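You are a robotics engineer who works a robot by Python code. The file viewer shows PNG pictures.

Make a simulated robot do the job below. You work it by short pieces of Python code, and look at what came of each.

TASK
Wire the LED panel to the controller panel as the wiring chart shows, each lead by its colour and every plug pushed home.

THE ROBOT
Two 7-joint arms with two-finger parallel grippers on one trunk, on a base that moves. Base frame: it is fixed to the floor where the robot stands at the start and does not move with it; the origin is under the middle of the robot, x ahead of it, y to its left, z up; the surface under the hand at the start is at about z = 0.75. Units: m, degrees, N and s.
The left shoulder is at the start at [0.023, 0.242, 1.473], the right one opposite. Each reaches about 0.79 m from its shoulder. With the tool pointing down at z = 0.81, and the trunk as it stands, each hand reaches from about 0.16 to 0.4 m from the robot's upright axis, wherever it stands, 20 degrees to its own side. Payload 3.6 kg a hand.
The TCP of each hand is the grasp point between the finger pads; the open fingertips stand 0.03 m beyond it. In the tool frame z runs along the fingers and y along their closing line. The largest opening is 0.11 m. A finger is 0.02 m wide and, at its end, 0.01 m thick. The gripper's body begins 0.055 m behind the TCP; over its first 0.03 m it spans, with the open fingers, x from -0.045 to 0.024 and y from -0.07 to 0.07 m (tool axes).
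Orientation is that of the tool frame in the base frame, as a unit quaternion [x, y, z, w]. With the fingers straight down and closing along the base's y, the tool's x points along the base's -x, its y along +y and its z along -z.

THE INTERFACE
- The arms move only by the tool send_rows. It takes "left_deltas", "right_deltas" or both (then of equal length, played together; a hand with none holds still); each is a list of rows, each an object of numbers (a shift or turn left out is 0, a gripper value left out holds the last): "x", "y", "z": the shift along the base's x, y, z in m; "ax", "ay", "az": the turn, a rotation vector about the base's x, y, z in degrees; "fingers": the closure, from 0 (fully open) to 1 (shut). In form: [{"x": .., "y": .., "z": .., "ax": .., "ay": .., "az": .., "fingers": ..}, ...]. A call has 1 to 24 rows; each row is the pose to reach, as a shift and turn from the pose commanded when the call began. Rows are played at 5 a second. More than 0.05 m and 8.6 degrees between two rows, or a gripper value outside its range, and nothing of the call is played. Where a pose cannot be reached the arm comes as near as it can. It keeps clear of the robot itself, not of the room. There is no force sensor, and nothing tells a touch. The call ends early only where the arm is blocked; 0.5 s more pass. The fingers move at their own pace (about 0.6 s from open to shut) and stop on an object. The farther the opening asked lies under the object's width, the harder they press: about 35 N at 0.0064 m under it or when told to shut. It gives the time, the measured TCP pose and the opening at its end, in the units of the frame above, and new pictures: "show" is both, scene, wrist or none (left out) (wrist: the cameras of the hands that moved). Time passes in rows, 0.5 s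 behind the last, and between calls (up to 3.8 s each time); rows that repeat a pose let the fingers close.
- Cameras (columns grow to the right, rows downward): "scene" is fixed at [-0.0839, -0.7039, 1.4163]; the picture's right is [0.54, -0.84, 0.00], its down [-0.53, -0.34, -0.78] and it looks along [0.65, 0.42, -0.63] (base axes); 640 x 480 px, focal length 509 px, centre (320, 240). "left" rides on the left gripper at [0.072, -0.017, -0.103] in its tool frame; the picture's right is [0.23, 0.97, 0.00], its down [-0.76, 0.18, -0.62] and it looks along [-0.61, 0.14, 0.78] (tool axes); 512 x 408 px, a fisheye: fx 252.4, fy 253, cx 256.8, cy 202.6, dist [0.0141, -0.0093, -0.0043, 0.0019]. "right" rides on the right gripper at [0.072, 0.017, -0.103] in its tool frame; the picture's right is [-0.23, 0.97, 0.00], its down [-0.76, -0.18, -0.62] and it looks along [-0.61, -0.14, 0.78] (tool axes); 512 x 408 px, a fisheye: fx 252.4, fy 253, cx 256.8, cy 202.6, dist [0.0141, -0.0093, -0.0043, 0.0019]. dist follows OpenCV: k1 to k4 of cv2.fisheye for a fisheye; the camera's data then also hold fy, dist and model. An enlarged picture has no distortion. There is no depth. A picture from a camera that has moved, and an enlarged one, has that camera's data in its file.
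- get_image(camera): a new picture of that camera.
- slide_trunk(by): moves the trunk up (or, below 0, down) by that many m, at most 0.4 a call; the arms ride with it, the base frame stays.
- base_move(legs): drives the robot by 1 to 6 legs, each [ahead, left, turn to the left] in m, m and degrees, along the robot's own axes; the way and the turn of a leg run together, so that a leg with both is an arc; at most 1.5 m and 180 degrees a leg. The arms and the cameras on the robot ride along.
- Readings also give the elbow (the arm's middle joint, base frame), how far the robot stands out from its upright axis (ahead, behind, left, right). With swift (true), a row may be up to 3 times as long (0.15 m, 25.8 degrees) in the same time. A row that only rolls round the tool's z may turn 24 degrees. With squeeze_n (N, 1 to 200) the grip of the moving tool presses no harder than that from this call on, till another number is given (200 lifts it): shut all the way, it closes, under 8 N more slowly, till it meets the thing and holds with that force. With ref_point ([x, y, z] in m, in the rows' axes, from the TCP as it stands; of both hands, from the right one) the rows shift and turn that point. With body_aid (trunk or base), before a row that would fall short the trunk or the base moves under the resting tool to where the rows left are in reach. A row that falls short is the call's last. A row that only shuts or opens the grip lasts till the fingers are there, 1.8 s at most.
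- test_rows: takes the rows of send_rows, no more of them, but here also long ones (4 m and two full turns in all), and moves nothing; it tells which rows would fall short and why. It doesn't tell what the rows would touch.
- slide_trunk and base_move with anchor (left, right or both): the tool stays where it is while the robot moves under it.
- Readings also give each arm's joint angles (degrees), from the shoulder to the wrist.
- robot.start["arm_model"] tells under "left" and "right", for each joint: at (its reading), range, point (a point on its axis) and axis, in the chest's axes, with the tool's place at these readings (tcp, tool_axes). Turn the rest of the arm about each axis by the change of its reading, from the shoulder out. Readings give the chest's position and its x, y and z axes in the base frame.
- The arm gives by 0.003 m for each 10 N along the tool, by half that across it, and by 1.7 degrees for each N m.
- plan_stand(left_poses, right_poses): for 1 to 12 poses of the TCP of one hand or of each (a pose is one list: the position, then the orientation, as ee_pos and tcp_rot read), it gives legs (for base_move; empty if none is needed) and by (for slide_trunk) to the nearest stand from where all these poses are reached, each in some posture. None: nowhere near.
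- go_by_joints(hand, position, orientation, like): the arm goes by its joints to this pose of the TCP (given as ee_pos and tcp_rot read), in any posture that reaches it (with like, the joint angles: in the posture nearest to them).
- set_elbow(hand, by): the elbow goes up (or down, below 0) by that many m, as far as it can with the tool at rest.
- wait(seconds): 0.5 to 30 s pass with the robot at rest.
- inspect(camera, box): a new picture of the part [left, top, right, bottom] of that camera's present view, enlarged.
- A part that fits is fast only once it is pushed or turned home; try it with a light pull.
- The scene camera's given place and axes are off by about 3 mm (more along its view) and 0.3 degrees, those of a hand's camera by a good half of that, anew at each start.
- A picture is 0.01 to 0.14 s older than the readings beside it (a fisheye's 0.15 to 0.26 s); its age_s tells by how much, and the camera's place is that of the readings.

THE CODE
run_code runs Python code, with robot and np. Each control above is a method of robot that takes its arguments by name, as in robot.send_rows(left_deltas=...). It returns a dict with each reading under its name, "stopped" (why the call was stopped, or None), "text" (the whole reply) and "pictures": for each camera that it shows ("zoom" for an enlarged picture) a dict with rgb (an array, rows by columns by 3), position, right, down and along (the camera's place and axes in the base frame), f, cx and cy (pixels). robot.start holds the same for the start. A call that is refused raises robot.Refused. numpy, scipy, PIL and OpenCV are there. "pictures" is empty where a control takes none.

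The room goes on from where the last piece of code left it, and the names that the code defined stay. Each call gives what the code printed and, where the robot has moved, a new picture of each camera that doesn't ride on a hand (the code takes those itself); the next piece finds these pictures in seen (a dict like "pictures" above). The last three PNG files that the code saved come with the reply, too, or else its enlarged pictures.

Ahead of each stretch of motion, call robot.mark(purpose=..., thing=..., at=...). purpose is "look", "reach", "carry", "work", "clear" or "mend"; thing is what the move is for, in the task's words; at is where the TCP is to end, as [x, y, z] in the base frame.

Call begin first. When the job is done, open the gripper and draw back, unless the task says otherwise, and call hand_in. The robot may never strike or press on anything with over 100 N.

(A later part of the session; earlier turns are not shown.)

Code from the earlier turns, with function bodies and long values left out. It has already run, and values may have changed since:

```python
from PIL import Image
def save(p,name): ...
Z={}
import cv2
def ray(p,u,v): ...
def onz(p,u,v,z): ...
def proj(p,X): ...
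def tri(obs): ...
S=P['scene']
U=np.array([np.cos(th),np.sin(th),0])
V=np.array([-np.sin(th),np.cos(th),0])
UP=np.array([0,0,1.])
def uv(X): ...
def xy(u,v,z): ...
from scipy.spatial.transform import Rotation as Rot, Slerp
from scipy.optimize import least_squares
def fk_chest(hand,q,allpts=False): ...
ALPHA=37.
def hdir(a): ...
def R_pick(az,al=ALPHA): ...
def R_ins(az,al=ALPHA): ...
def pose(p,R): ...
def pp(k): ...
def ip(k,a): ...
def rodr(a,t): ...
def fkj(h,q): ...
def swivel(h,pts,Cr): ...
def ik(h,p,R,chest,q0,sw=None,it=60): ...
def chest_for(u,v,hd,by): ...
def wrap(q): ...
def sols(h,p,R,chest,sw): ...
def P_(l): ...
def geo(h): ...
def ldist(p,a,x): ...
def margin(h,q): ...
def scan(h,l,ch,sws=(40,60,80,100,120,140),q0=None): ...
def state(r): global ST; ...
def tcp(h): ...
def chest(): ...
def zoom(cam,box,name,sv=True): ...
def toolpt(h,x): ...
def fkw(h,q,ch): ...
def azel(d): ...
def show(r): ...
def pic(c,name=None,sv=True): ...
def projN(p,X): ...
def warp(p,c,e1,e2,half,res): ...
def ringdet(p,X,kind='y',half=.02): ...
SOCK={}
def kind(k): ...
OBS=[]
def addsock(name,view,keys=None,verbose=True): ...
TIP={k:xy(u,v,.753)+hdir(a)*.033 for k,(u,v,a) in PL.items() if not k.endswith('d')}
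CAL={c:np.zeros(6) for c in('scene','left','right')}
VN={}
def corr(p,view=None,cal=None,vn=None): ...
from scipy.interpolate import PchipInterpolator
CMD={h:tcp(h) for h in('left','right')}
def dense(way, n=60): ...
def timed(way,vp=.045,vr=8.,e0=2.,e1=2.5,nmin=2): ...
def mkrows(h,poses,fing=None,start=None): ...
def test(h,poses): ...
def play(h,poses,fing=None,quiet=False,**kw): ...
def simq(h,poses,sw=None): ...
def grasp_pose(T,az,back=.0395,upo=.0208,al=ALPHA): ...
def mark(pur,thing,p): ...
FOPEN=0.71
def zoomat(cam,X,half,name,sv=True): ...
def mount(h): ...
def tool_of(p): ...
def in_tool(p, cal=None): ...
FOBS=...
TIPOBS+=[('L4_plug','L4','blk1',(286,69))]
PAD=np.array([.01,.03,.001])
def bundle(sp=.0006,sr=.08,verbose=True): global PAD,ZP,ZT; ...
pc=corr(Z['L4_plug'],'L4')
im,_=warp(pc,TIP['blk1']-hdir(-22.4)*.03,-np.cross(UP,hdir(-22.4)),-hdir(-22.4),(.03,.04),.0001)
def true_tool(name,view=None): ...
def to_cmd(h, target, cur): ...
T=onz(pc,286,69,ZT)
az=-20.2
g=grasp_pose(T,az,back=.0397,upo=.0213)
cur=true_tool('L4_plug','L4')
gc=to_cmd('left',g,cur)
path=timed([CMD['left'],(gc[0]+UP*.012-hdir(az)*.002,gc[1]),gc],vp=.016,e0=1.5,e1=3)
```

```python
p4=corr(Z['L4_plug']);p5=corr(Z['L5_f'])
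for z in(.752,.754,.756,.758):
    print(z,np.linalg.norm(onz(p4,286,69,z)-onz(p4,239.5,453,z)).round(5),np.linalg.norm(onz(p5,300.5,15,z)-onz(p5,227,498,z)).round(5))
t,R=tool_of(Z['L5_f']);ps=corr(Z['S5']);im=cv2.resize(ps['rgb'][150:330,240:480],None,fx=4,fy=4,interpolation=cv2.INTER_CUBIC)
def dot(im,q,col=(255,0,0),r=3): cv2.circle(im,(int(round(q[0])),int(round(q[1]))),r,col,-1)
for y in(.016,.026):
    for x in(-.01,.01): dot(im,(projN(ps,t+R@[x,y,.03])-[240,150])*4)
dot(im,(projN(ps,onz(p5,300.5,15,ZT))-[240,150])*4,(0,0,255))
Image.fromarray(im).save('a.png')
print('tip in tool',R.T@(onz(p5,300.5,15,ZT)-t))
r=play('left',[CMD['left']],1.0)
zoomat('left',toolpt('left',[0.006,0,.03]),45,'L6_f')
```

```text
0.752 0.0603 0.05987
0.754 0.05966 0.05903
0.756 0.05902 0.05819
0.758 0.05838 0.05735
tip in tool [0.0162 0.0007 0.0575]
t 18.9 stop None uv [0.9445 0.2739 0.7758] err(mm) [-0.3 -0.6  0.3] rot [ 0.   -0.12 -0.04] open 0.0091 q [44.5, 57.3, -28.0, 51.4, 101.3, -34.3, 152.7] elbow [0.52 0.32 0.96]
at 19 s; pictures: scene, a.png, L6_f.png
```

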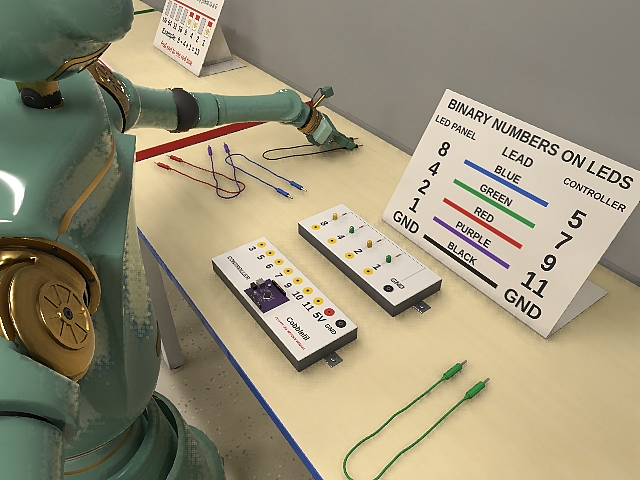

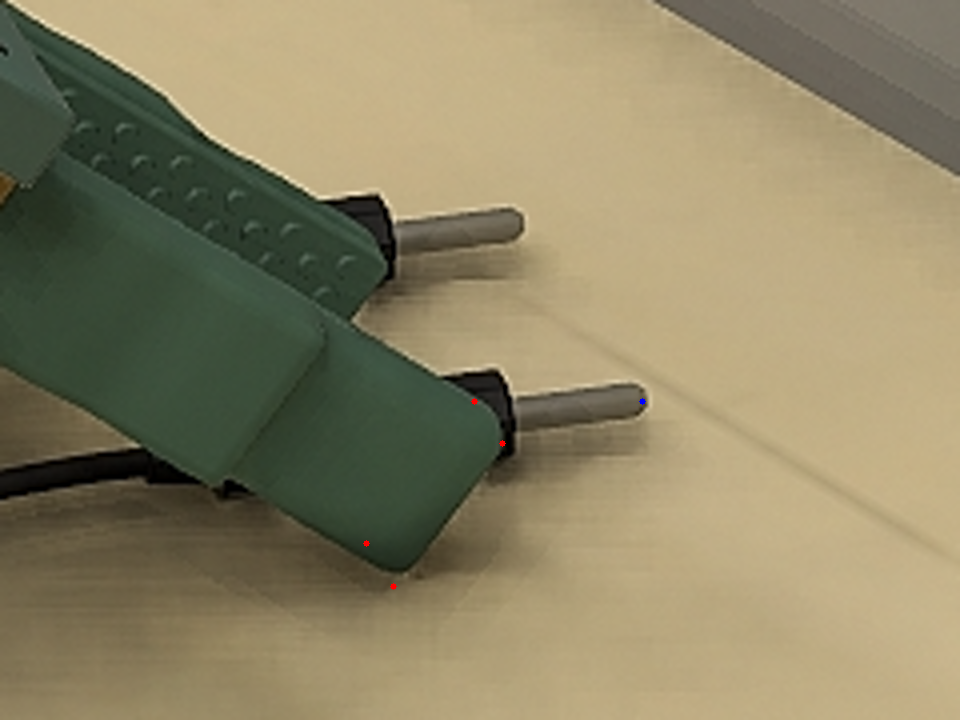

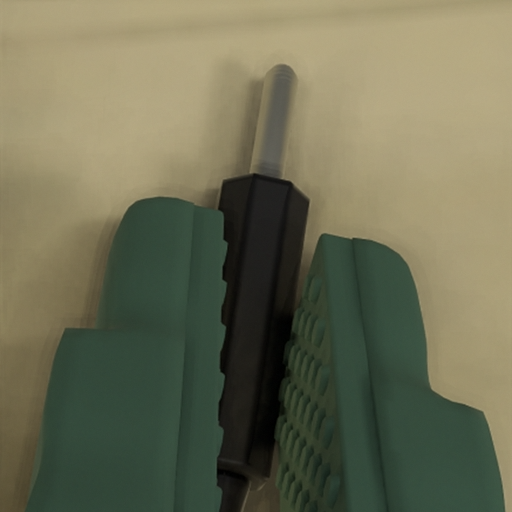

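```python
pth=[(136,176),(139,200),(143,240),(148,268),(138,280),(120,284),(102,277),(97,255),(96,225),(98,200),(99,178)]
Q=np.array([onz(corr(Z['L2_leads'],'L2'),*q,.7515) for q in pth]);print('cable',np.linalg.norm(np.diff(Q,axis=0),axis=1).sum(),uv(Q[5]))
PIN=np.array([np.sin(np.radians(ALPHA)),0,np.cos(np.radians(ALPHA))]);NN=np.array([PIN[2],0,-PIN[0]]);YY=np.array([0,1.,0])
def plugview(name,n0=-.0213,res=.0001):
    # rectify a hand picture on the plane through the plug's axis (tool frame); rows: along pin, up = tip
    p=in_tool(Z[name]);im,G=warp(p,NN*n0+PIN*.03,YY,-PIN,(.015,.035),res);im=im.copy()
    im[:,im.shape[1]//2]=(255,0,0)
    for k in range(0,im.shape[0],100): im[k,:12]=(255,0,0)
    return im
Image.fromarray(np.hstack([plugview('L5_f'),plugview('L6_f')])).save('a.png')
PLUG={'left':(NN*-.0213+PIN*.0557,PIN.copy())}
def ins_pose(h,X,az,dz):
    Tt,pt=PLUG[h];R=R_ins(az);a=R@pt
    ax_=np.cross(a,-UP);R=Rot.from_rotvec(ax_/max(np.linalg.norm(ax_),1e-12)*np.arcsin(np.linalg.norm(ax_))).as_matrix()@R
    return X+UP*dz-R@Tt,R
def carry_path(h,tips,R1,fr,start=None,**kw):
    # tips: way points of the pin's tip; fr: share of the turn done at each
    p0,R0=start or CMD[h];Tt=PLUG[h][0];sl=Slerp([0,1],Rot.from_matrix([R0,R1]));way=[(p0,R0)]
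    for T,f in zip(tips,fr):
        R=sl(f).as_matrix();way.append((T-R@Tt,R))
    return timed(way,**kw)
BODY=np.array([[x,y,z] for x,ys,z in[(.01,.02,.03),(-.01,.02,.03),(-.045,.02,-.055),(-.045,.02,-.085),(.024,.07,-.055),(-.024,.07,-.055),(.024,.07,-.1),(-.024,.07,-.1),(.095,.035,-.11),(.075,.035,-.13),(.05,.05,-.2),(-.05,.05,-.2)] for y in(-ys,ys)])
def report(h,path,step=2):
    qs=simq(h,path)
    for i in list(range(0,len(path),step))+[len(path)-1]:
        p,R=path[i];B=p+BODY@R.T;j=B[:,2].argmin()
        print(i,'tip',uv(p+R@PLUG[h][0]).round(3),'low',uv(B[j]).round(3),'maxu',(B@U).max().round(2),'z',[int(a) for a in azel(R[:,2])],'pin',[int(a) for a in azel(R@PLUG[h][1])],qs[i].astype(int))
hov=ins_pose('left',SOCK['LG'],-55,.010);T0=CMD['left'][0]+CMD['left'][1]@PLUG['left'][0]
path=carry_path('left',[T0+UP*.035-U*.01,xy(.90,.19,.835),xy(.74,.04,.84),xy(.668,-.14,.83),SOCK['LG']+xy(0,.012,.03),SOCK['LG']+UP*.010],hov[1],[0,.22,.6,.93,1,1],vr=8.4)
print(len(path),test('left',path));report('left',path)
```

```text
cable 0.4584988319596758 [0.7501 0.3722 0.7515]
23 left hand would fall short: row 14, 15, 16, 17, 18, 19, 20, 21, 22, 23 (row 14: joint 2, 3, 7 at its end (1 is at the shoulder); short by 0.013 m and 4.0 degrees; another posture of the arm reaches the last pose; with body_aid the robot looks for a place from which the rows are in reach)
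0 tip [0.994 0.256 0.77 ] low [0.951 0.25  0.765] maxu 0.98 z [-20, -37] pin [-20, 0] [ 43  59 -26  55  98 -36 158]
2 tip [0.963 0.243 0.813] low [0.93  0.27  0.808] maxu 0.94 z [-18, -39] pin [-13, -3] [ 31  65 -14  76  81 -45 196]
4 tip [0.919 0.206 0.831] low [0.881 0.225 0.827] maxu 0.9 z [-17, -43] pin [-3, -8] [ 22  67  -6  94  71 -57 235]
6 tip [0.875 0.17  0.838] low [0.834 0.181 0.836] maxu 0.86 z [-17, -47] pin [7, -16] [ 19  67  -4 106  70 -69 265]
8 tip [0.829 0.132 0.841] low [0.786 0.135 0.843] maxu 0.82 z [-19, -51] pin [15, -25] [ 21  68  -7 117  73 -80 293]
10 tip [0.784 0.091 0.842] low [0.741 0.086 0.85 ] maxu 0.78 z [-22, -55] pin [22, -34] [ 28  68 -15 125  77 -89 320]
12 tip [0.744 0.046 0.841] low [0.713 0.053 0.853] maxu 0.75 z [-28, -57] pin [29, -45] [ 39  67 -27 130  81 -95 346]
14 tip [ 0.715 -0.001  0.837] low [0.684 0.002 0.852] maxu 0.73 z [-36, -58] pin [35, -55] [ 51  63 -40 131  83 -97 369]
16 tip [ 0.692 -0.054  0.833] low [ 0.663 -0.053  0.852] maxu 0.71 z [-43, -58] pin [41, -67] [ 61  58 -51 131  82 -96 390]
18 tip [ 0.674 -0.116  0.831] low [ 0.647 -0.117  0.853] maxu 0.71 z [-50, -56] pin [47, -78] [ 69  51 -61 128  79 -93 410]
20 tip [ 0.662 -0.198  0.818] low [ 0.639 -0.2    0.843] maxu 0.7 z [-54, -54] pin [52, -88] [ 74  39 -71 120  71 -89 428]
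22 tip [ 0.662 -0.224  0.792] low [ 0.639 -0.226  0.818] maxu 0.7 z [-55, -53] pin [-132, -90] [ 73  35 -74 115  66 -84 430]
22 tip [ 0.662 -0.224  0.792] low [ 0.639 -0.226  0.818] maxu 0.7 z [-55, -53] pin [-132, -90] [ 73  35 -74 115  66 -84 430]
at 19 s; pictures: scene, a.png
```

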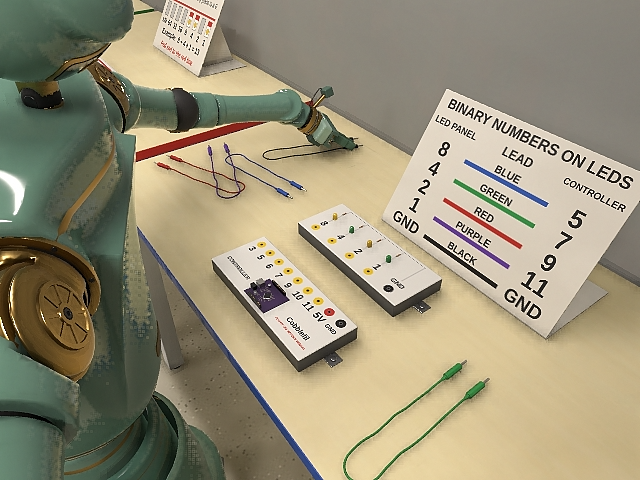

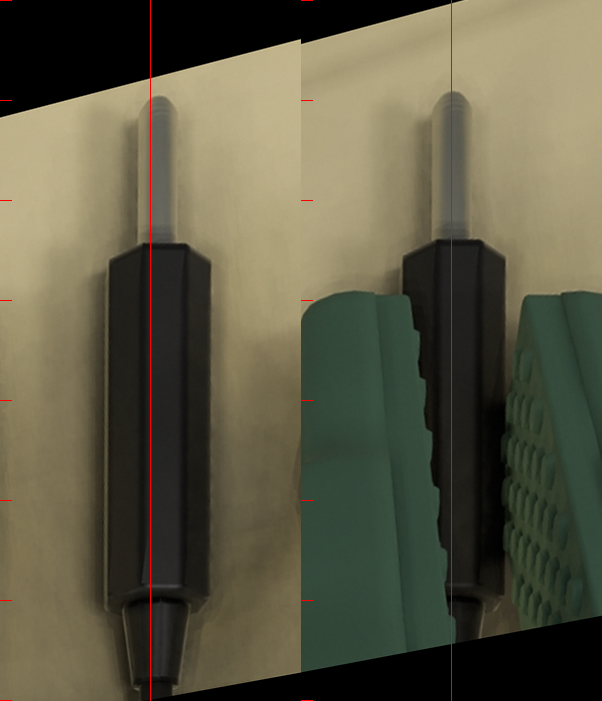

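```python
def R_aer(az,el,roll):
    d=hdir(az);e=np.radians(el);z=d*np.cos(e)-UP*np.sin(e);x=d*np.sin(e)+UP*np.cos(e)
    return np.array([x,np.cross(z,x),z]).T@Rot.from_euler('z',roll,degrees=True).as_matrix()
def aer(R,near=0):
    z=R[:,2];az=np.degrees(np.arctan2(z@V,z@U));el=-np.degrees(np.arcsin(z[2]))
    M=R_aer(az,el,0).T@R;ro=np.degrees(np.arctan2(M[1,0],M[0,0]))
    return np.array([az,el,near+wrap(ro-near)])
def curve(h,pts,R1,fr,roll0,roll1,ref=np.zeros(3),start=None,bump=(0,0),**kw):
    # pts: way points of the point ref (tool frame); the hand turns by azimuth, slope and roll
    p0,R0=start or CMD[h];a0=aer(R0,roll0);a1=aer(R1,roll1)
    Pt=np.array([p0+R0@ref]+list(pts));F=np.r_[0,fr];tot=abs(a1[2]-a0[2])+.7*abs(a1[0]-a0[0])+.3*abs(a1[1]-a0[1])
    s=np.r_[0,np.cumsum(np.maximum(np.linalg.norm(np.diff(Pt,axis=0),axis=1)/.04,np.diff(F)*tot/8.)+.01)]
    t=np.linspace(0,s[-1],120);Pd=PchipInterpolator(s,Pt)(t);Fd=np.interp(t,s,F);way=[]
    for X,f in zip(Pd,Fd):
        a=a0+(a1-a0)*f;a[:2]+=np.array(bump)*np.sin(np.pi*f);R=R_aer(*a);way.append((X-R@ref,R))
    return timed(way,**kw)
def dense(way,n=60):
    ps=np.array([w[0] for w in way]);Rs=Rot.from_matrix([w[1] for w in way])
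    if len(way)>20: return ps,Rs
    seg=np.maximum(np.linalg.norm(np.diff(ps,axis=0),axis=1)/.045,np.degrees((Rs[1:]*Rs[:-1].inv()).magnitude())/8.)+1e-3
    s=np.r_[0,np.cumsum(seg)];t=np.linspace(0,s[-1],n*len(way))
    return PchipInterpolator(s,ps)(t),Slerp(s,Rs)(np.minimum(t,s[-1]))
def mkrows(h,poses,fing=None,start=None):
    p0,R0=start or CMD[h];rows=[]
    for i,(p,R) in enumerate(poses):
        d=p-p0;a=np.degrees(Rot.from_matrix(R@R0.T).as_rotvec())
        row=dict(zip(['x','y','z','ax','ay','az'],[float(x) for x in np.r_[d,a]]))
        if fing is not None:
            f=fing if np.isscalar(fing) else fing[i]
            if f is not None: row['fingers']=float(f)
        rows.append(row)
    return rows
PLUG['left']=(NN*-.0213+PIN*.0559+YY*.0001,PIN.copy())
hov=ins_pose('left',SOCK['LG'],-45,.010)
path=curve('left',[T0+UP*.03-U*.01,xy(.90,.19,.83),xy(.74,.04,.84),xy(.668,-.14,.83),SOCK['LG']+xy(0,.012,.03),SOCK['LG']+UP*.010],hov[1],[0,.22,.6,.93,1,1],0,180,ref=PLUG['left'][0],vr=8.4)
print(len(path),test('left',path));report('left',path)
```

```text
27 left hand would fall short: row 13 (row 13: the arm would meet the robot's body; short by 0.05 m and 213.0 degrees; another posture of the arm reaches the last pose; with body_aid the robot looks for a place from which the rows are in reach)
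0 tip [0.993 0.256 0.771] low [0.95  0.25  0.766] maxu 0.98 z [-20, -37] pin [-20, 0] [ 42  59 -25  56  98 -36 159]
2 tip [0.963 0.241 0.807] low [0.921 0.243 0.8  ] maxu 0.95 z [-22, -38] pin [-29, -1] [ 31  64 -14  71  90 -42 161]
4 tip [0.928 0.214 0.824] low [0.888 0.226 0.816] maxu 0.92 z [-24, -39] pin [-40, -5] [ 20  66  -4  84  85 -47 157]
6 tip [0.893 0.184 0.831] low [0.857 0.206 0.824] maxu 0.89 z [-26, -41] pin [-51, -11] [ 12  66   4  94  81 -52 149]
8 tip [0.856 0.154 0.834] low [0.826 0.184 0.83 ] maxu 0.86 z [-28, -42] pin [-60, -17] [  5  66   9 104  79 -56 142]
10 tip [0.818 0.122 0.837] low [0.795 0.158 0.837] maxu 0.82 z [-30, -43] pin [-70, -25] [  1  66  12 113  76 -61 135]
12 tip [0.782 0.088 0.839] low [0.767 0.128 0.844] maxu 0.79 z [-32, -45] pin [-78, -33] [  1  66  11 122  74 -66 128]
14 tip [0.749 0.052 0.84 ] low [0.729 0.079 0.847] maxu 0.76 z [-34, -46] pin [-87, -42] [  7  67   4 128  72 -71 122]
16 tip [0.723 0.015 0.84 ] low [0.709 0.045 0.85 ] maxu 0.73 z [-36, -47] pin [-94, -51] [ 19  67 -10 133  70 -77 116]
18 tip [ 0.703 -0.025  0.838] low [0.694 0.006 0.852] maxu 0.71 z [-39, -49] pin [-102, -61] [ 36  65 -29 135  69 -83 110]
20 tip [ 0.686 -0.07   0.836] low [ 0.683 -0.041  0.854] maxu 0.7 z [-41, -50] pin [-110, -70] [ 54  60 -48 135  69 -89 104]
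22 tip [ 0.672 -0.123  0.831] low [ 0.674 -0.097  0.853] maxu 0.69 z [-43, -51] pin [-118, -80] [ 67  51 -62 131  70 -94  98]
24 tip [ 0.662 -0.199  0.818] low [ 0.668 -0.176  0.843] maxu 0.69 z [-45, -53] pin [-125, -88] [ 75  36 -73 122  68 -97  89]
code15:4: RuntimeWarning: invalid value encountered in arcsin
  def azel(d): return round(np.degrees(np.arctan2(d@V,d@U)),0),round(np.degrees(np.arcsin(d[2])),0)
Traceback (most recent call last):
  File "code29", line 36, in <module>
    print(len(path),test('left',path));report('left',path)
                                       ~~~~~~^^^^^^^^^^^^^
  File "code28", line 27, in report
    print(i,'tip',uv(p+R@PLUG[h][0]).round(3),'low',uv(B[j]).round(3),'maxu',(B@U).max().round(2),'z',[int(a) for a in azel(R[:,2])],'pin',[int(a) for a in azel(R@PLUG[h][1])],qs[i].astype(int))
                                                                                                                                            ~~~^^^
ValueError: cannot convert float NaN to integer
at 19 s; pictures: scene
```

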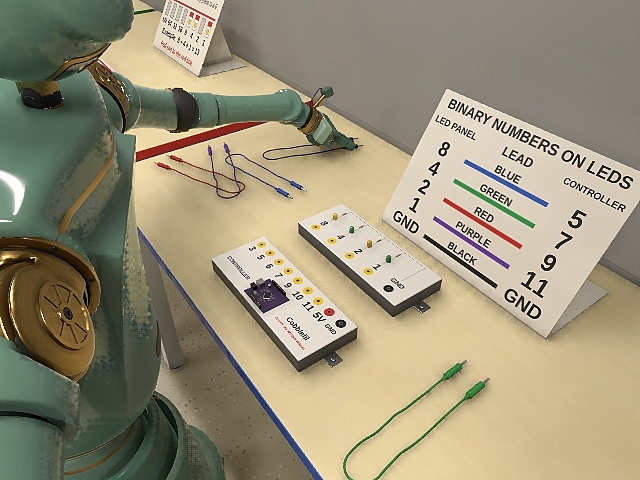

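```python
def azel(d): return round(np.degrees(np.arctan2(d@V,d@U)),0),round(np.degrees(np.arcsin(np.clip(d[2],-1,1))),0)
def mkrows(h,poses,fing=None,start=None):
    p0,R0=start or CMD[h];rows=[];last=np.zeros(3)
    for i,(p,R) in enumerate(poses):
        d=p-p0;a=np.degrees(Rot.from_matrix(R@R0.T).as_rotvec());n=np.linalg.norm(a)
        if n>90:
            b=a*(n-360)/n
            if np.linalg.norm(b-last)<np.linalg.norm(a-last): a=b
        last=a
        row=dict(zip(['x','y','z','ax','ay','az'],[float(x) for x in np.r_[d,a]]))
        if fing is not None:
            f=fing if np.isscalar(fing) else fing[i]
            if f is not None: row['fingers']=float(f)
        rows.append(row)
    return rows
print(len(path),test('left',path))
rw=mkrows('left',path[:14]);A=np.array([[r_[k] for k in('ax','ay','az')] for r_ in rw]);print(np.linalg.norm(np.diff(A,axis=0),axis=1).max())
```

```text
27 every row is in reach
8.354086748832643
at 19 s; pictures: scene
```

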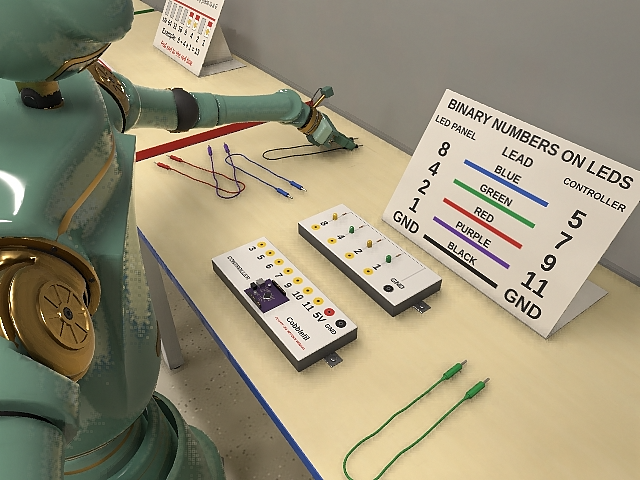

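```python
mark('carry','black lead, first plug to LED panel GND',hov[0])
r=play('left',path[:16])
pic('left','L7')
zoomat('left',toolpt('left',[0.006,0,.03]),45,'L7_f',False)
Image.fromarray(np.hstack([plugview('L6_f'),plugview('L7_f')])).save('a.png')
zoom('scene',[200,90,440,270],'S7');None
```

```text
t 23.1 stop None uv [0.7165 0.0659 0.8847] err(mm) [ 0.6 -0.8 -1.2] rot [-0.11  0.11  0.13] open 0.0091 q [30.9, 82.9, -30.2, 130.7, 64.3, -58.0, 127.7] elbow [0.47 0.39 1.06]
at 23 s; pictures: scene, L7.png, a.png, S7.png
```

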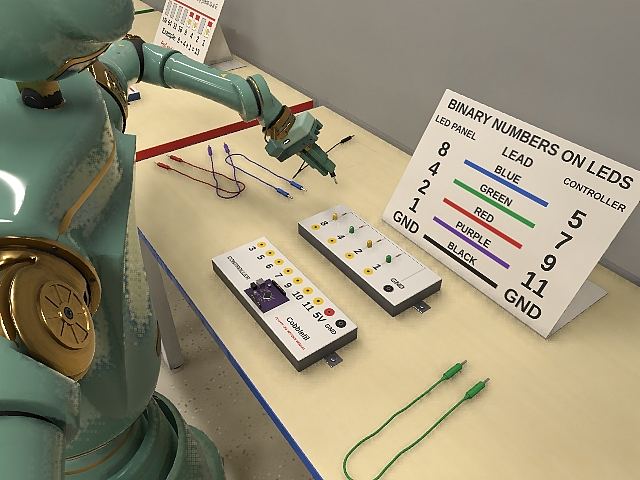

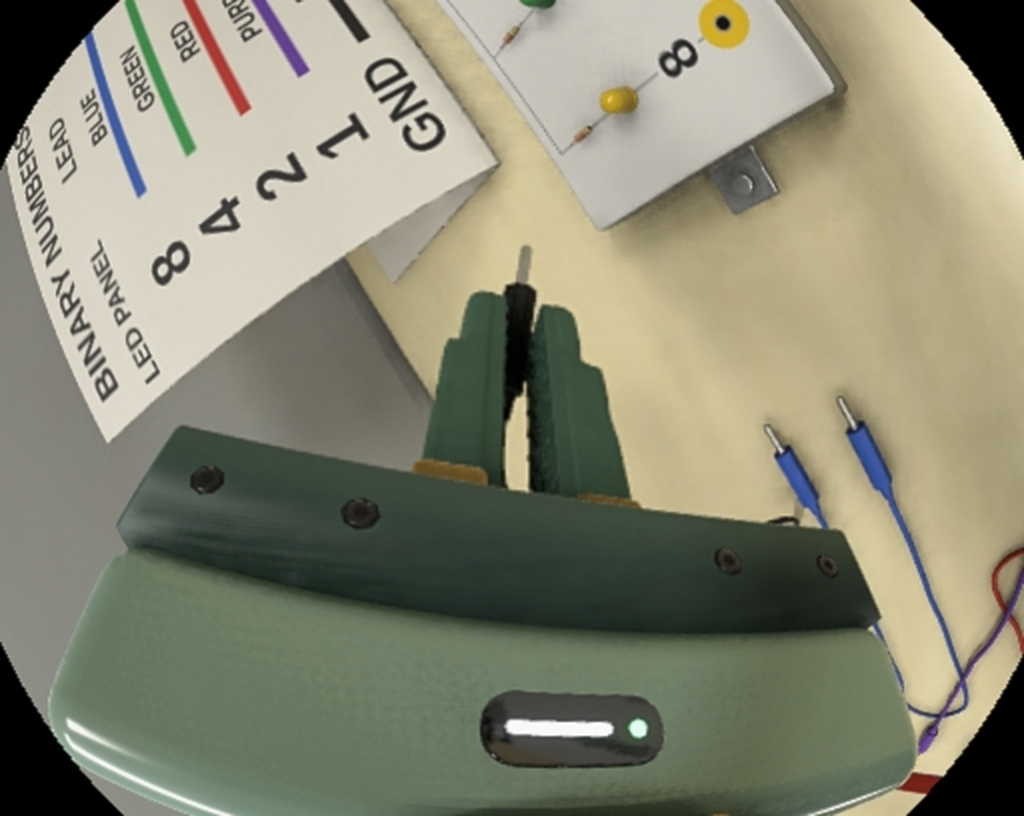

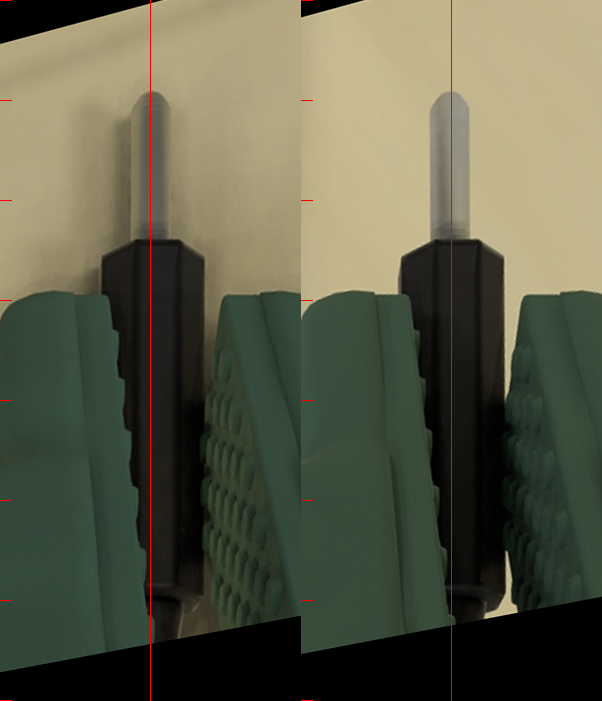

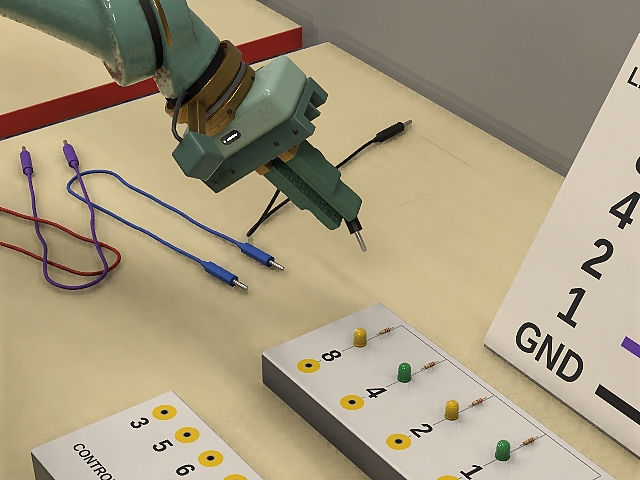

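```python
zoomat('left',SOCK['L8'],40,'L7_s',False);addsock('L7_s','L7',['L8'])
r=play('left',path[16:])
pic('left','L8')
zoomat('left',SOCK['LG']+UP*.012,43,'L8_s')
zoomat('scene',SOCK['LG']+UP*.025,53,'S8');None
```

```text
L7_s [('L8', (8.83), (0.06), [-0.9, 1.9])]
t 25.8 stop None uv [ 0.6468 -0.2107  0.8472] err(mm) [ 0.3 -1.9 -0.5] rot [ 0.14 -0.21  0.08] open 0.0091 q [62.0, 27.2, -62.1, 115.7, 62.0, -102.4, 79.5] elbow [0.57 0.15 0.92]
at 26 s; pictures: scene, L8.png, L8_s.png, S8.png
```

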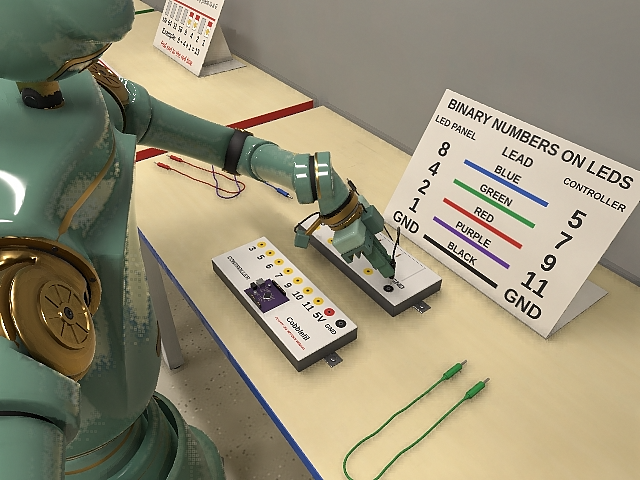

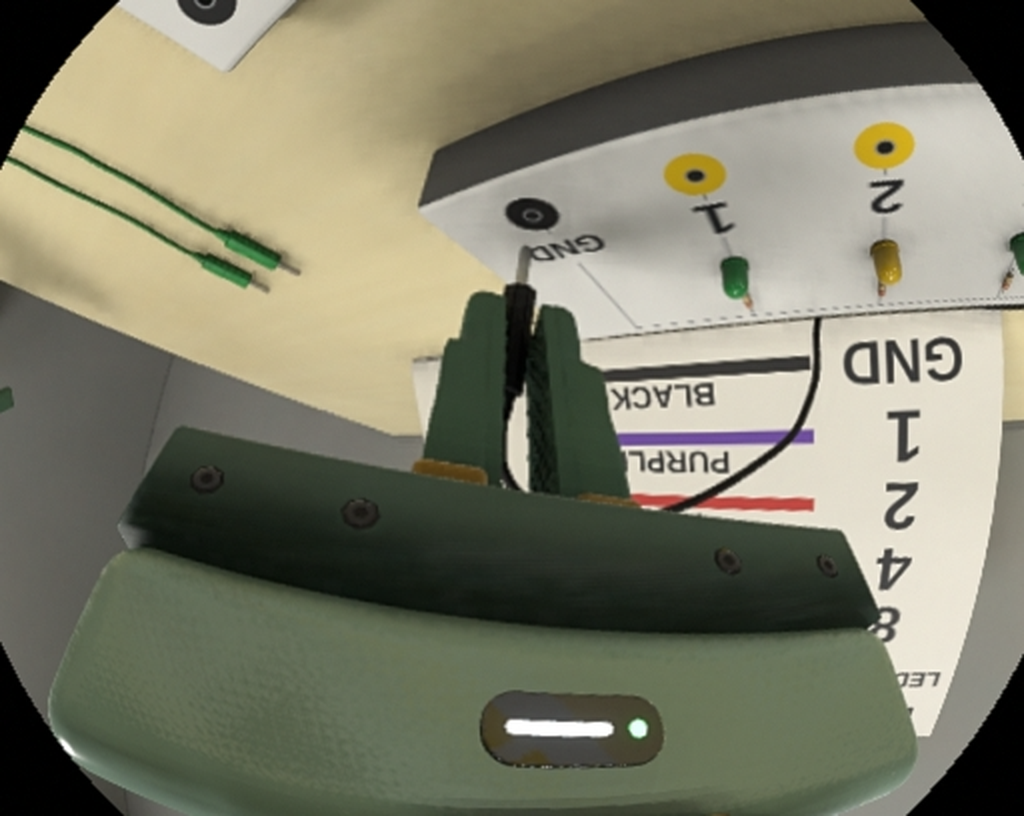

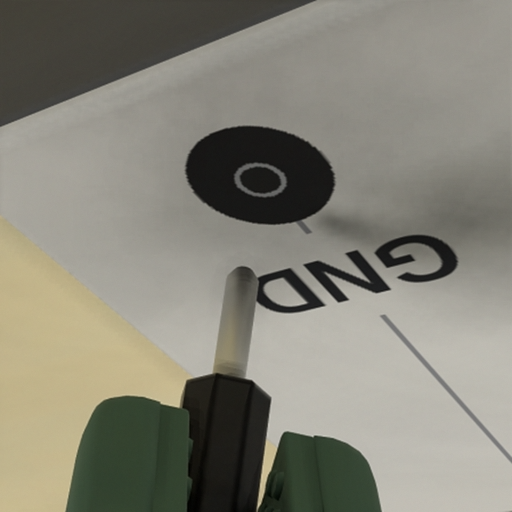

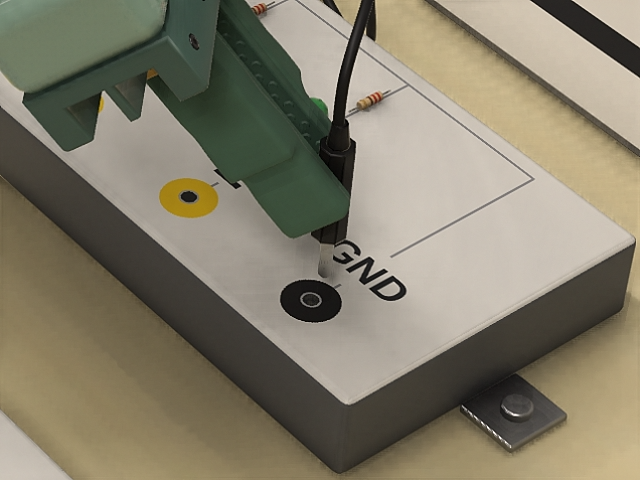

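```python
def sideview(p,Xc,res=.00007,top=.042):
    d=Xc-p['position'];d[2]=0;d/=np.linalg.norm(d);e=np.cross(d,UP)
    im,G=warp(p,Xc+UP*(top-.008)/2,e,-UP,(.014,(top+.008)/2),res);im=np.clip((im/255.)**.75*290,0,255).astype(np.uint8)
    W=im.shape[1]
    for k in range(-10,11):
        x=int(round(.014/res+k*.001/res));im[-(14 if k%5 else 28):,x]=(255,0,0)
    im[::4,int(round(.014/res))]=(255,0,0)
    for k in range(0,45,5):
        y=int(round((top-k*.001)/res))
        if 0<=y<im.shape[0]: im[y,:14]=(255,0,0);cv2.putText(im,str(k),(16,y+4),cv2.FONT_HERSHEY_SIMPLEX,.4,(255,0,0),1)
    return im,e,d
AL={}
def align(h,key,tag,save_=True):
    X=SOCK[key];ims=[];AL.clear()
    zh=zoomat(h,X+UP*.013,43,f'H{tag}',False);zs=zoomat('scene',X+UP*.015,53,f'S{tag}',False)
    for nm,z in(('hand',zh),('scene',zs)):
        p=corr(z);Xc=X
        if nm=='hand':
            d=ringdet(p,X,kind(key),half=.0135)
            if d and 8.4<d[1]<9.5 and d[2]<.25: Xc=d[3]
            print('ring',None if not d else(round(d[1],2),round(d[2],2),(uv(d[3]-X)*1000).round(2)))
        im,e,dd=sideview(p,Xc);ims.append(im);AL[nm]=(p,Xc,e,dd)
    t,R=tool_of(zh);Tp=t+R@PLUG[h][0];Xc=AL['hand'][1];AL['tool']=(t,R);AL['pred']=Tp-Xc
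    print('predicted tip offset uv mm',(uv(Tp-Xc)*1000).round(2),'axis',uv(R@PLUG[h][1]).round(4),'lateral hand/scene',[round(float((Tp-Xc)@AL[n][2])*1000,2) for n in('hand','scene')])
    if save_: Image.fromarray(np.hstack(ims)).save('al.png')
def solve(ph,ps,res=.00007,top=.042):
    # pixel of one point in the two halves of al.png -> its offset from the socket
    A=np.zeros((3,3));b=np.zeros(3);L=[]
    for nm,(x,y) in(('hand',ph),('scene',(ps[0]-401,ps[1]))):
        p,Xc,e,dd=AL[nm];Q=e*(x*res-.014)+UP*(top-y*res);o=p['position']-Xc;d=(Q-o)/np.linalg.norm(Q-o)
        M=np.eye(3)-np.outer(d,d);A+=M;b+=M@Q;L.append((M,Q))
    X=np.linalg.solve(A,b);return X,[round(float(np.linalg.norm(M@(X-Q)))*1000,2) for M,Q in L]
align('left','LG','9');print(np.array(Image.open('al.png')).shape)
```

```text
ring (np.float64(8.94), np.float64(0.05), array([-2.14,  0.53,  0.  ]))
predicted tip offset uv mm [ 2.95 -2.07  9.91] axis [ 0.0016  0.0023 -1.    ] lateral hand/scene [-0.17, 3.53]
(715, 802, 3)
at 26 s; pictures: al.png
```

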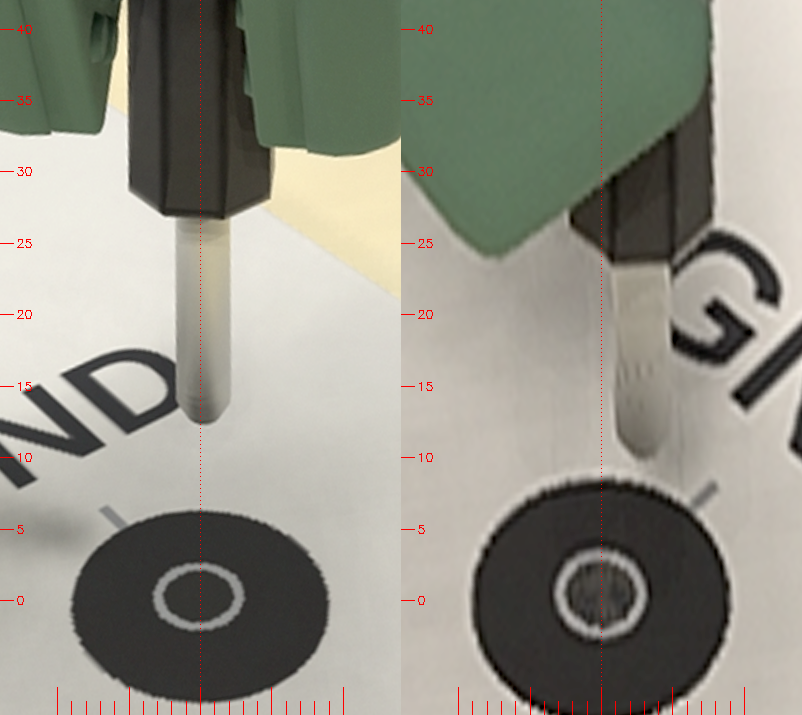

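```python
X,res=solve((203,389),(643,419));print('ball centre',(uv(X)*1000).round(2),res)
off=X-UP*.002;print('tip',(uv(off)*1000).round(2),'pred',(uv(AL['pred'])*1000).round(2))
t,R=AL['tool'];Tm=R.T@(AL['hand'][1]+off-t);print('tip in tool: p,n,y',(np.array([Tm@PIN,Tm@NN,Tm[1]])*1000).round(2))
addsock('H9','L9',['LG'])
for k in('L1','L2'):
    zoomat('left',SOCK[k],40,'H9'+k,False);addsock('H9'+k,'L9',[k])
zoomat('left',SOCK['CG'],40,'H9CG',False);addsock('H9CG','L9',['CG'])
R_=bundle();print();print(uv(SOCK['LG']))
```

```text
ball centre [ 2.17 -2.06 12.73] [0.15, 0.15]
tip [ 2.17 -2.06 10.73] pred [ 2.95 -2.07  9.91]
tip in tool: p,n,y [ 55.08 -20.74  -0.44]
H9 [('LG', (9.15), (0.05), [0.4, 0.2])]
H9L1 [('L1', (9.05), (0.04), [0.6, 1.0])]
H9L2 [('L2', (9.06), (0.04), [0.9, 2.1])]
H9CG [('CG', 'rej', (14.96), (2.47))]
chi2/n 0.24 zp 0.7815 0.0007 zt 0.754 0.0008 pad [0.0095 0.0302 0.0007] [0.0001 0.0006 0.0002] fres [-0.2 -0.  -0.1  0.1  0.9 -0.5 -0.6 -0.8 -0.   0.8 -0.8 -0.4 -0.1  0.3 -0.6 -0.2 -0.2 -0.3  0.3  0.3 -0.1  0.2]
scene [ 1.2 -1.2 -0.3] [ 0.25 -0.04 -0.07] sd [1.  0.9 1. ]
left [-0.5 -1.9  1.6] [ 0.1  -0.11 -0.13] sd [0.2 0.4 0.6]
right [-0.4 -0.6  3.4] [ 0.04 -0.1  -0.05] sd [0.3 0.5 0.6]
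L0 [-0.2  0.1  0.6] [-0.08  0.02  0.02]; L1 [-0.6  0.5  0.2] [-0.02  0.   -0.11]; L2 [ 0.5 -0.   0.1] [ 0.06 -0.02  0.04]; L3 [-0.3 -1.1 -0.4] [ 0.   -0.03 -0.03]; L4 [-0.3 -0.1 -0.1] [-0.    0.02 -0.01]; L7 [-0.4  0.1 -0.1] [ 0.01  0.02 -0.01]; L9 [ 0.7 -0.3  0.2] [-0.07 -0.01  0.07]; R0 [ 0.5  0.7 -0.6] [0.   0.   0.05]; 
[ 0.6612 -0.2238  0.7815]
at 26 s; pictures: 241_zoom.png, 243_zoom.png, 245_zoom.png
```

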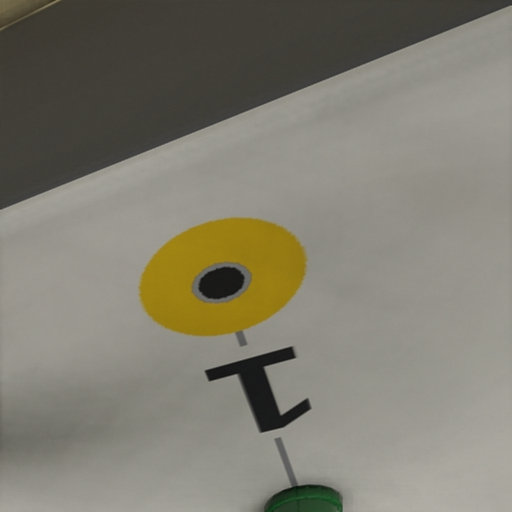

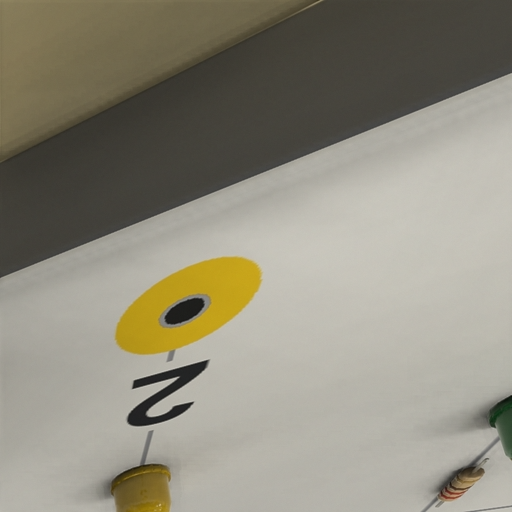

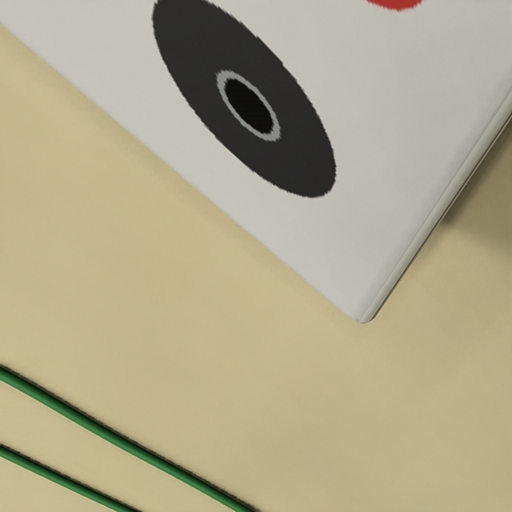

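```python
p0,R0=CMD['left'];d=-off+UP*.002
path=[(p0+np.array([d[0]*a,d[1]*a,d[2]*b]),R0) for a,b in((.6,.3),(1,.75),(1,1))]
mark('work','black lead, first plug into LED panel GND',path[-1][0]-UP*.018)
r=play('left',path)
align('left','LG','10')
```

```text
t 26.8 stop None uv [ 0.6457 -0.2083  0.8378] err(mm) [ 1.4 -1.6 -1.2] rot [ 0.06 -0.05  0.09] open 0.0091 q [60.8, 27.7, -62.5, 115.8, 60.4, -101.1, 79.1] elbow [0.57 0.15 0.91]
ring (np.float64(9.05), np.float64(0.06), array([-0.65, -1.78,  0.  ]))
predicted tip offset uv mm [0.43 1.77 1.52] axis [-0.0018  0.0012 -1.    ] lateral hand/scene [-1.65, -0.98]
at 27 s; pictures: scene, al.png
```

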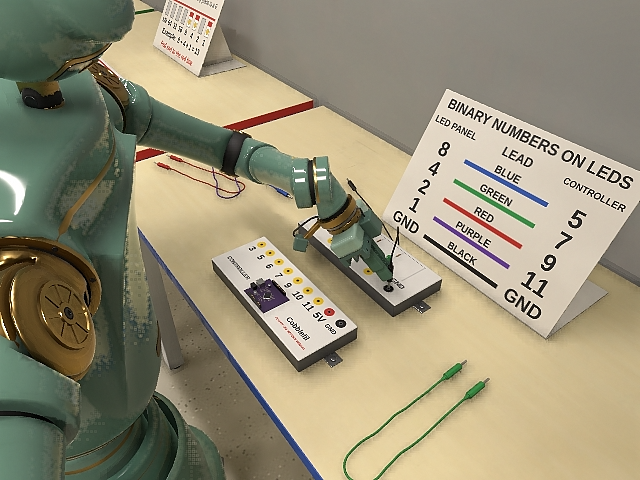

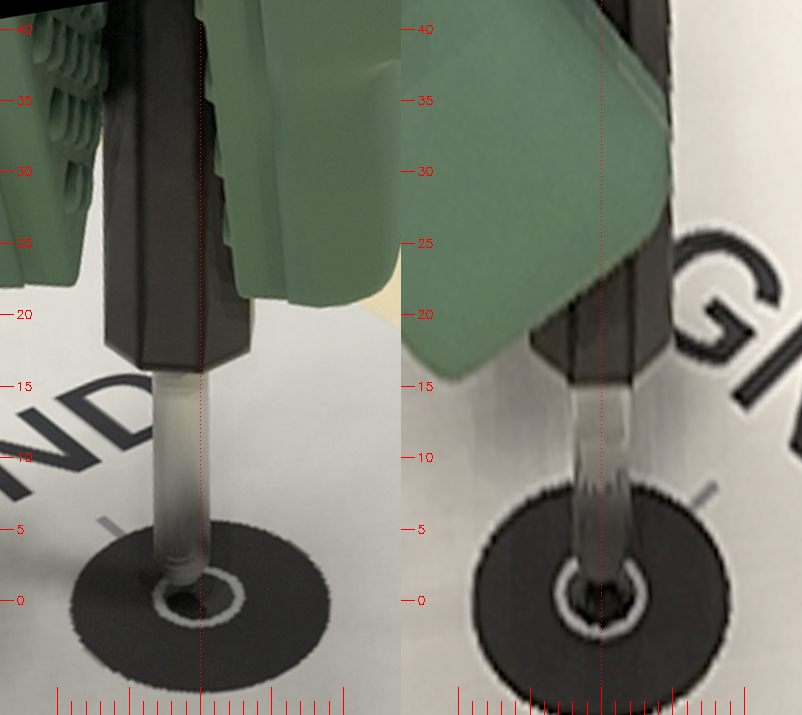

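```python
align('left','LG','11');print(Z['H10']['age_s'],Z['H11']['age_s'],Z['H10']['position'],Z['H11']['position'])
```

```text
ring (np.float64(9.05), np.float64(0.06), array([-0.65, -1.78,  0.  ]))
predicted tip offset uv mm [0.43 1.77 1.52] axis [-0.0018  0.0012 -1.    ] lateral hand/scene [-1.65, -0.98]
0.211 0.211 [ 0.4615 -0.3273  0.8781] [ 0.4615 -0.3273  0.8781]
at 27 s; pictures: al.png
```

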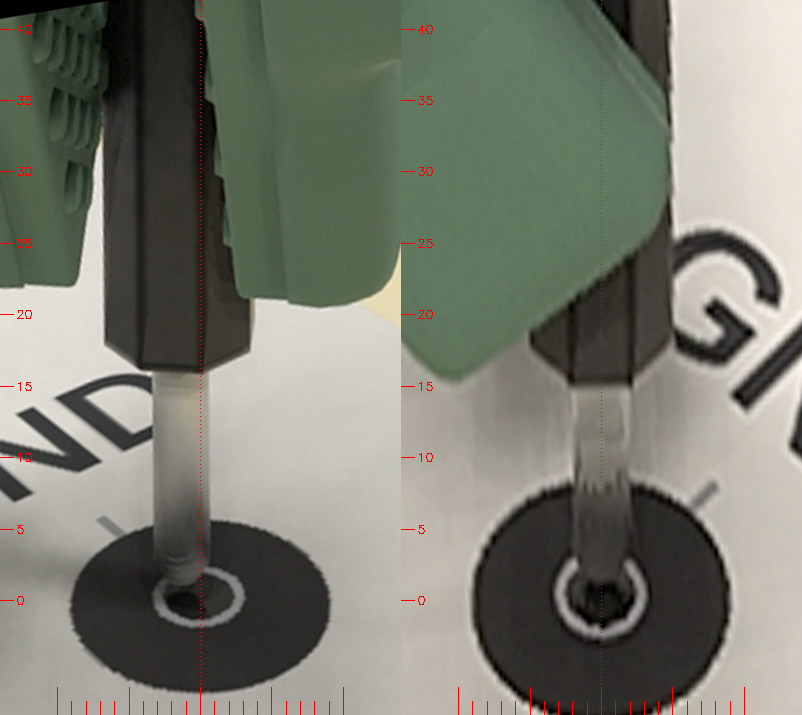

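```python
def rest(s=.5):
    r=robot.wait(seconds=s);state(r);return r
rest();print(uv(tcp('left')[0]-CMD['left'][0])*1000)
align('left','LG','12')
```

```text
[ 1.4422 -1.604  -1.0917]
ring (np.float64(9.08), np.float64(0.05), array([ 0.42, -2.19,  0.  ]))
predicted tip offset uv mm [-0.63  2.18  1.53] axis [-0.0018  0.0011 -1.    ] lateral hand/scene [-1.33, -2.01]
at 27 s; pictures: scene, al.png
```

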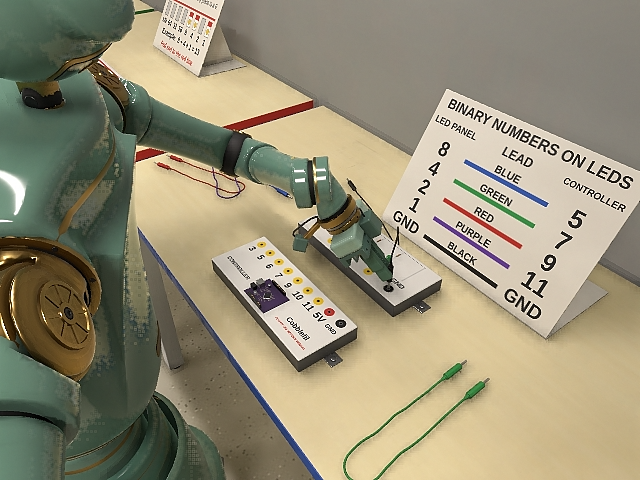

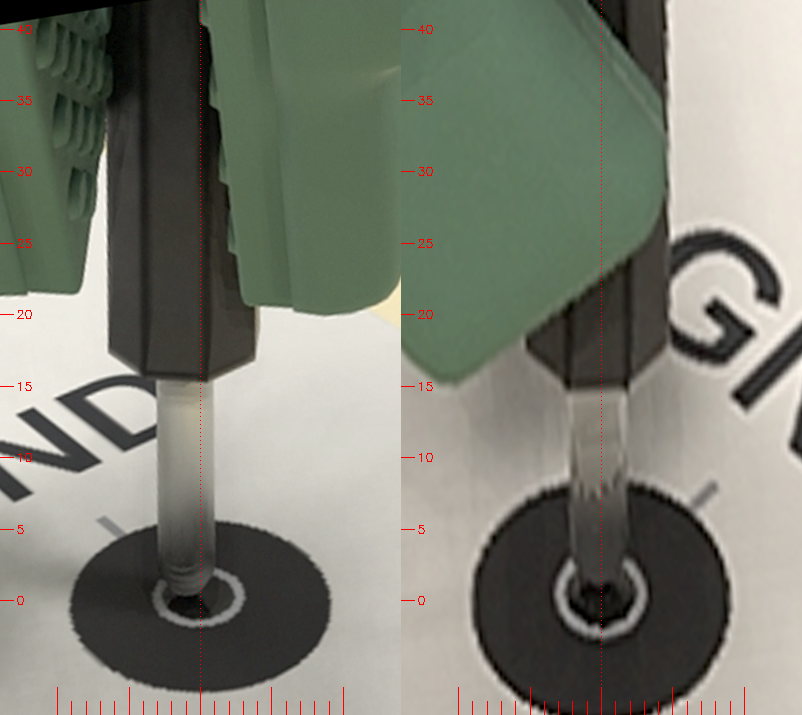

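```python
X,res=solve((186,564),(598,547));off=X-UP*.002;print((uv(off)*1000).round(2),res)
p0,R0=CMD['left'];pz=p0-off   # commanded pose with the tip at the panel's face
path=[(pz+UP*z,R0) for z in(.001,-.001,-.004,-.008,-.012,-.016,-.0185)]
r=play('left',path);rest();print(uv(tcp('left')[0]-CMD['left'][0])*1000)
align('left','LG','13')
zoomat('left',toolpt('left',[0.006,0,.03]),45,'L13_f',False)
Image.fromarray(np.hstack([plugview('L7_f'),plugview('L13_f')])).save('a.png')
```

```text
[0.56 0.87 0.66] [0.08, 0.08]
t 29.0 stop None uv [ 0.6459 -0.2079  0.8238] err(mm) [ 2.1 -0.3  4. ] rot [-0.34 -0.56  0.25] open 0.0091 q [59.1, 27.7, -63.2, 114.8, 56.9, -98.1, 77.8] elbow [0.56 0.15 0.91]
[ 1.8304 -1.1267  3.567 ]
ring (np.float64(8.95), np.float64(0.11), array([-0.36, -0.47,  0.  ]))
predicted tip offset uv mm [  0.7   -0.11 -15.44] axis [ 0.005  -0.0043 -1.    ] lateral hand/scene [-0.35, 0.56]
at 30 s; pictures: scene, al.png, a.png
```

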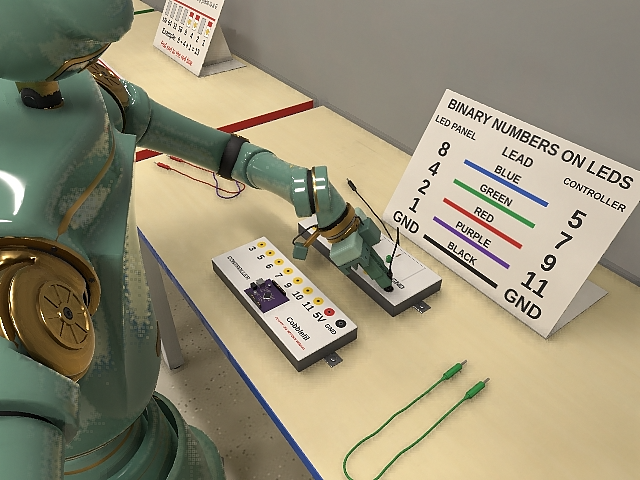

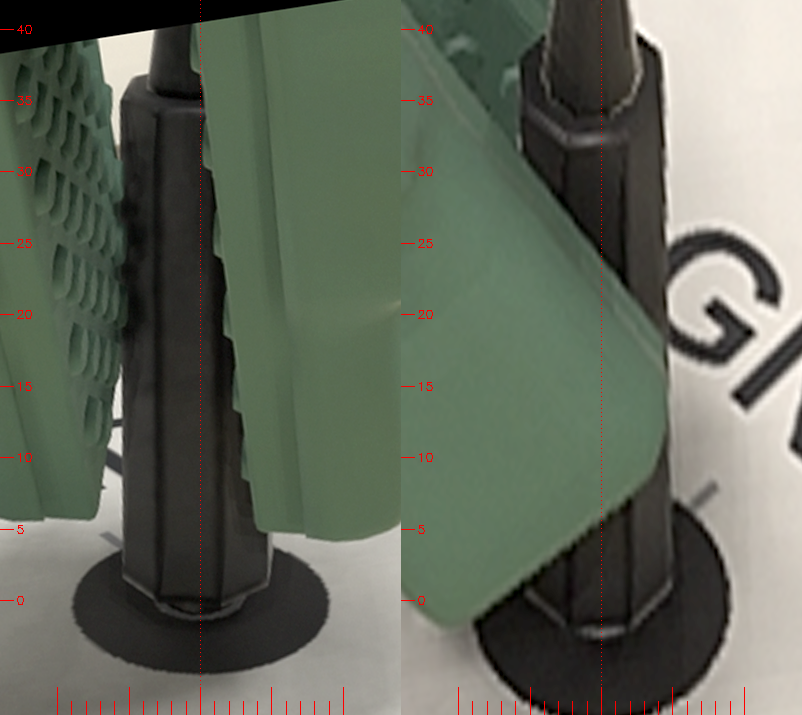

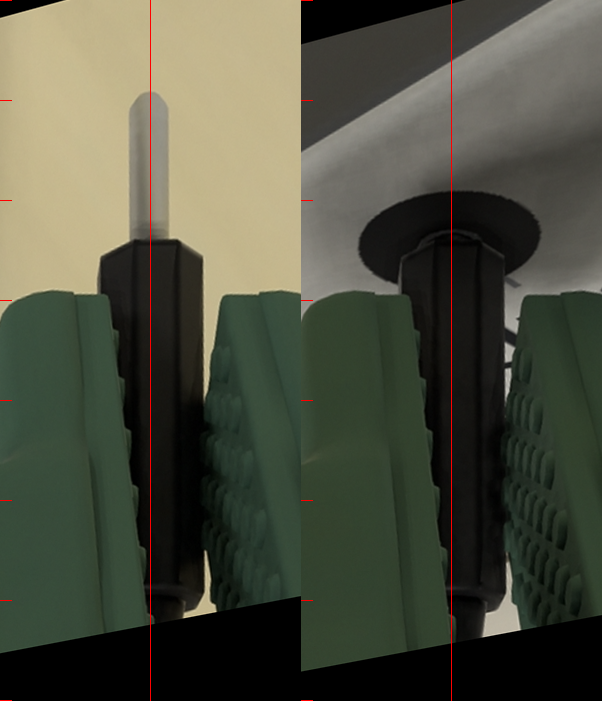

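```python
path=[(pz+UP*z,R0) for z in(-.020,-.0215)]
r=play('left',path);rest();print(uv(tcp('left')[0]-CMD['left'][0])*1000)
align('left','LG','14')
zoomat('left',toolpt('left',[0.006,0,.03]),45,'L14_f',False)
Image.fromarray(np.hstack([plugview('L13_f'),plugview('L14_f')])).save('a.png')
```

```text
t 30.3 stop None uv [ 0.645  -0.2094  0.8197] err(mm) [ 1.2 -1.8  2.9] rot [-0.21 -0.47  0.26] open 0.0091 q [58.8, 27.7, -63.4, 114.4, 56.3, -97.5, 77.4] elbow [0.56 0.15 0.9 ]
[ 1.2315 -1.791   2.767 ]
ring (np.float64(8.88), np.float64(0.17), array([-0.36, -0.09,  0.  ]))
predicted tip offset uv mm [  0.65  -0.13 -17.84] axis [ 0.0055 -0.0048 -1.    ] lateral hand/scene [-0.29, 0.55]
at 31 s; pictures: scene, al.png, a.png
```

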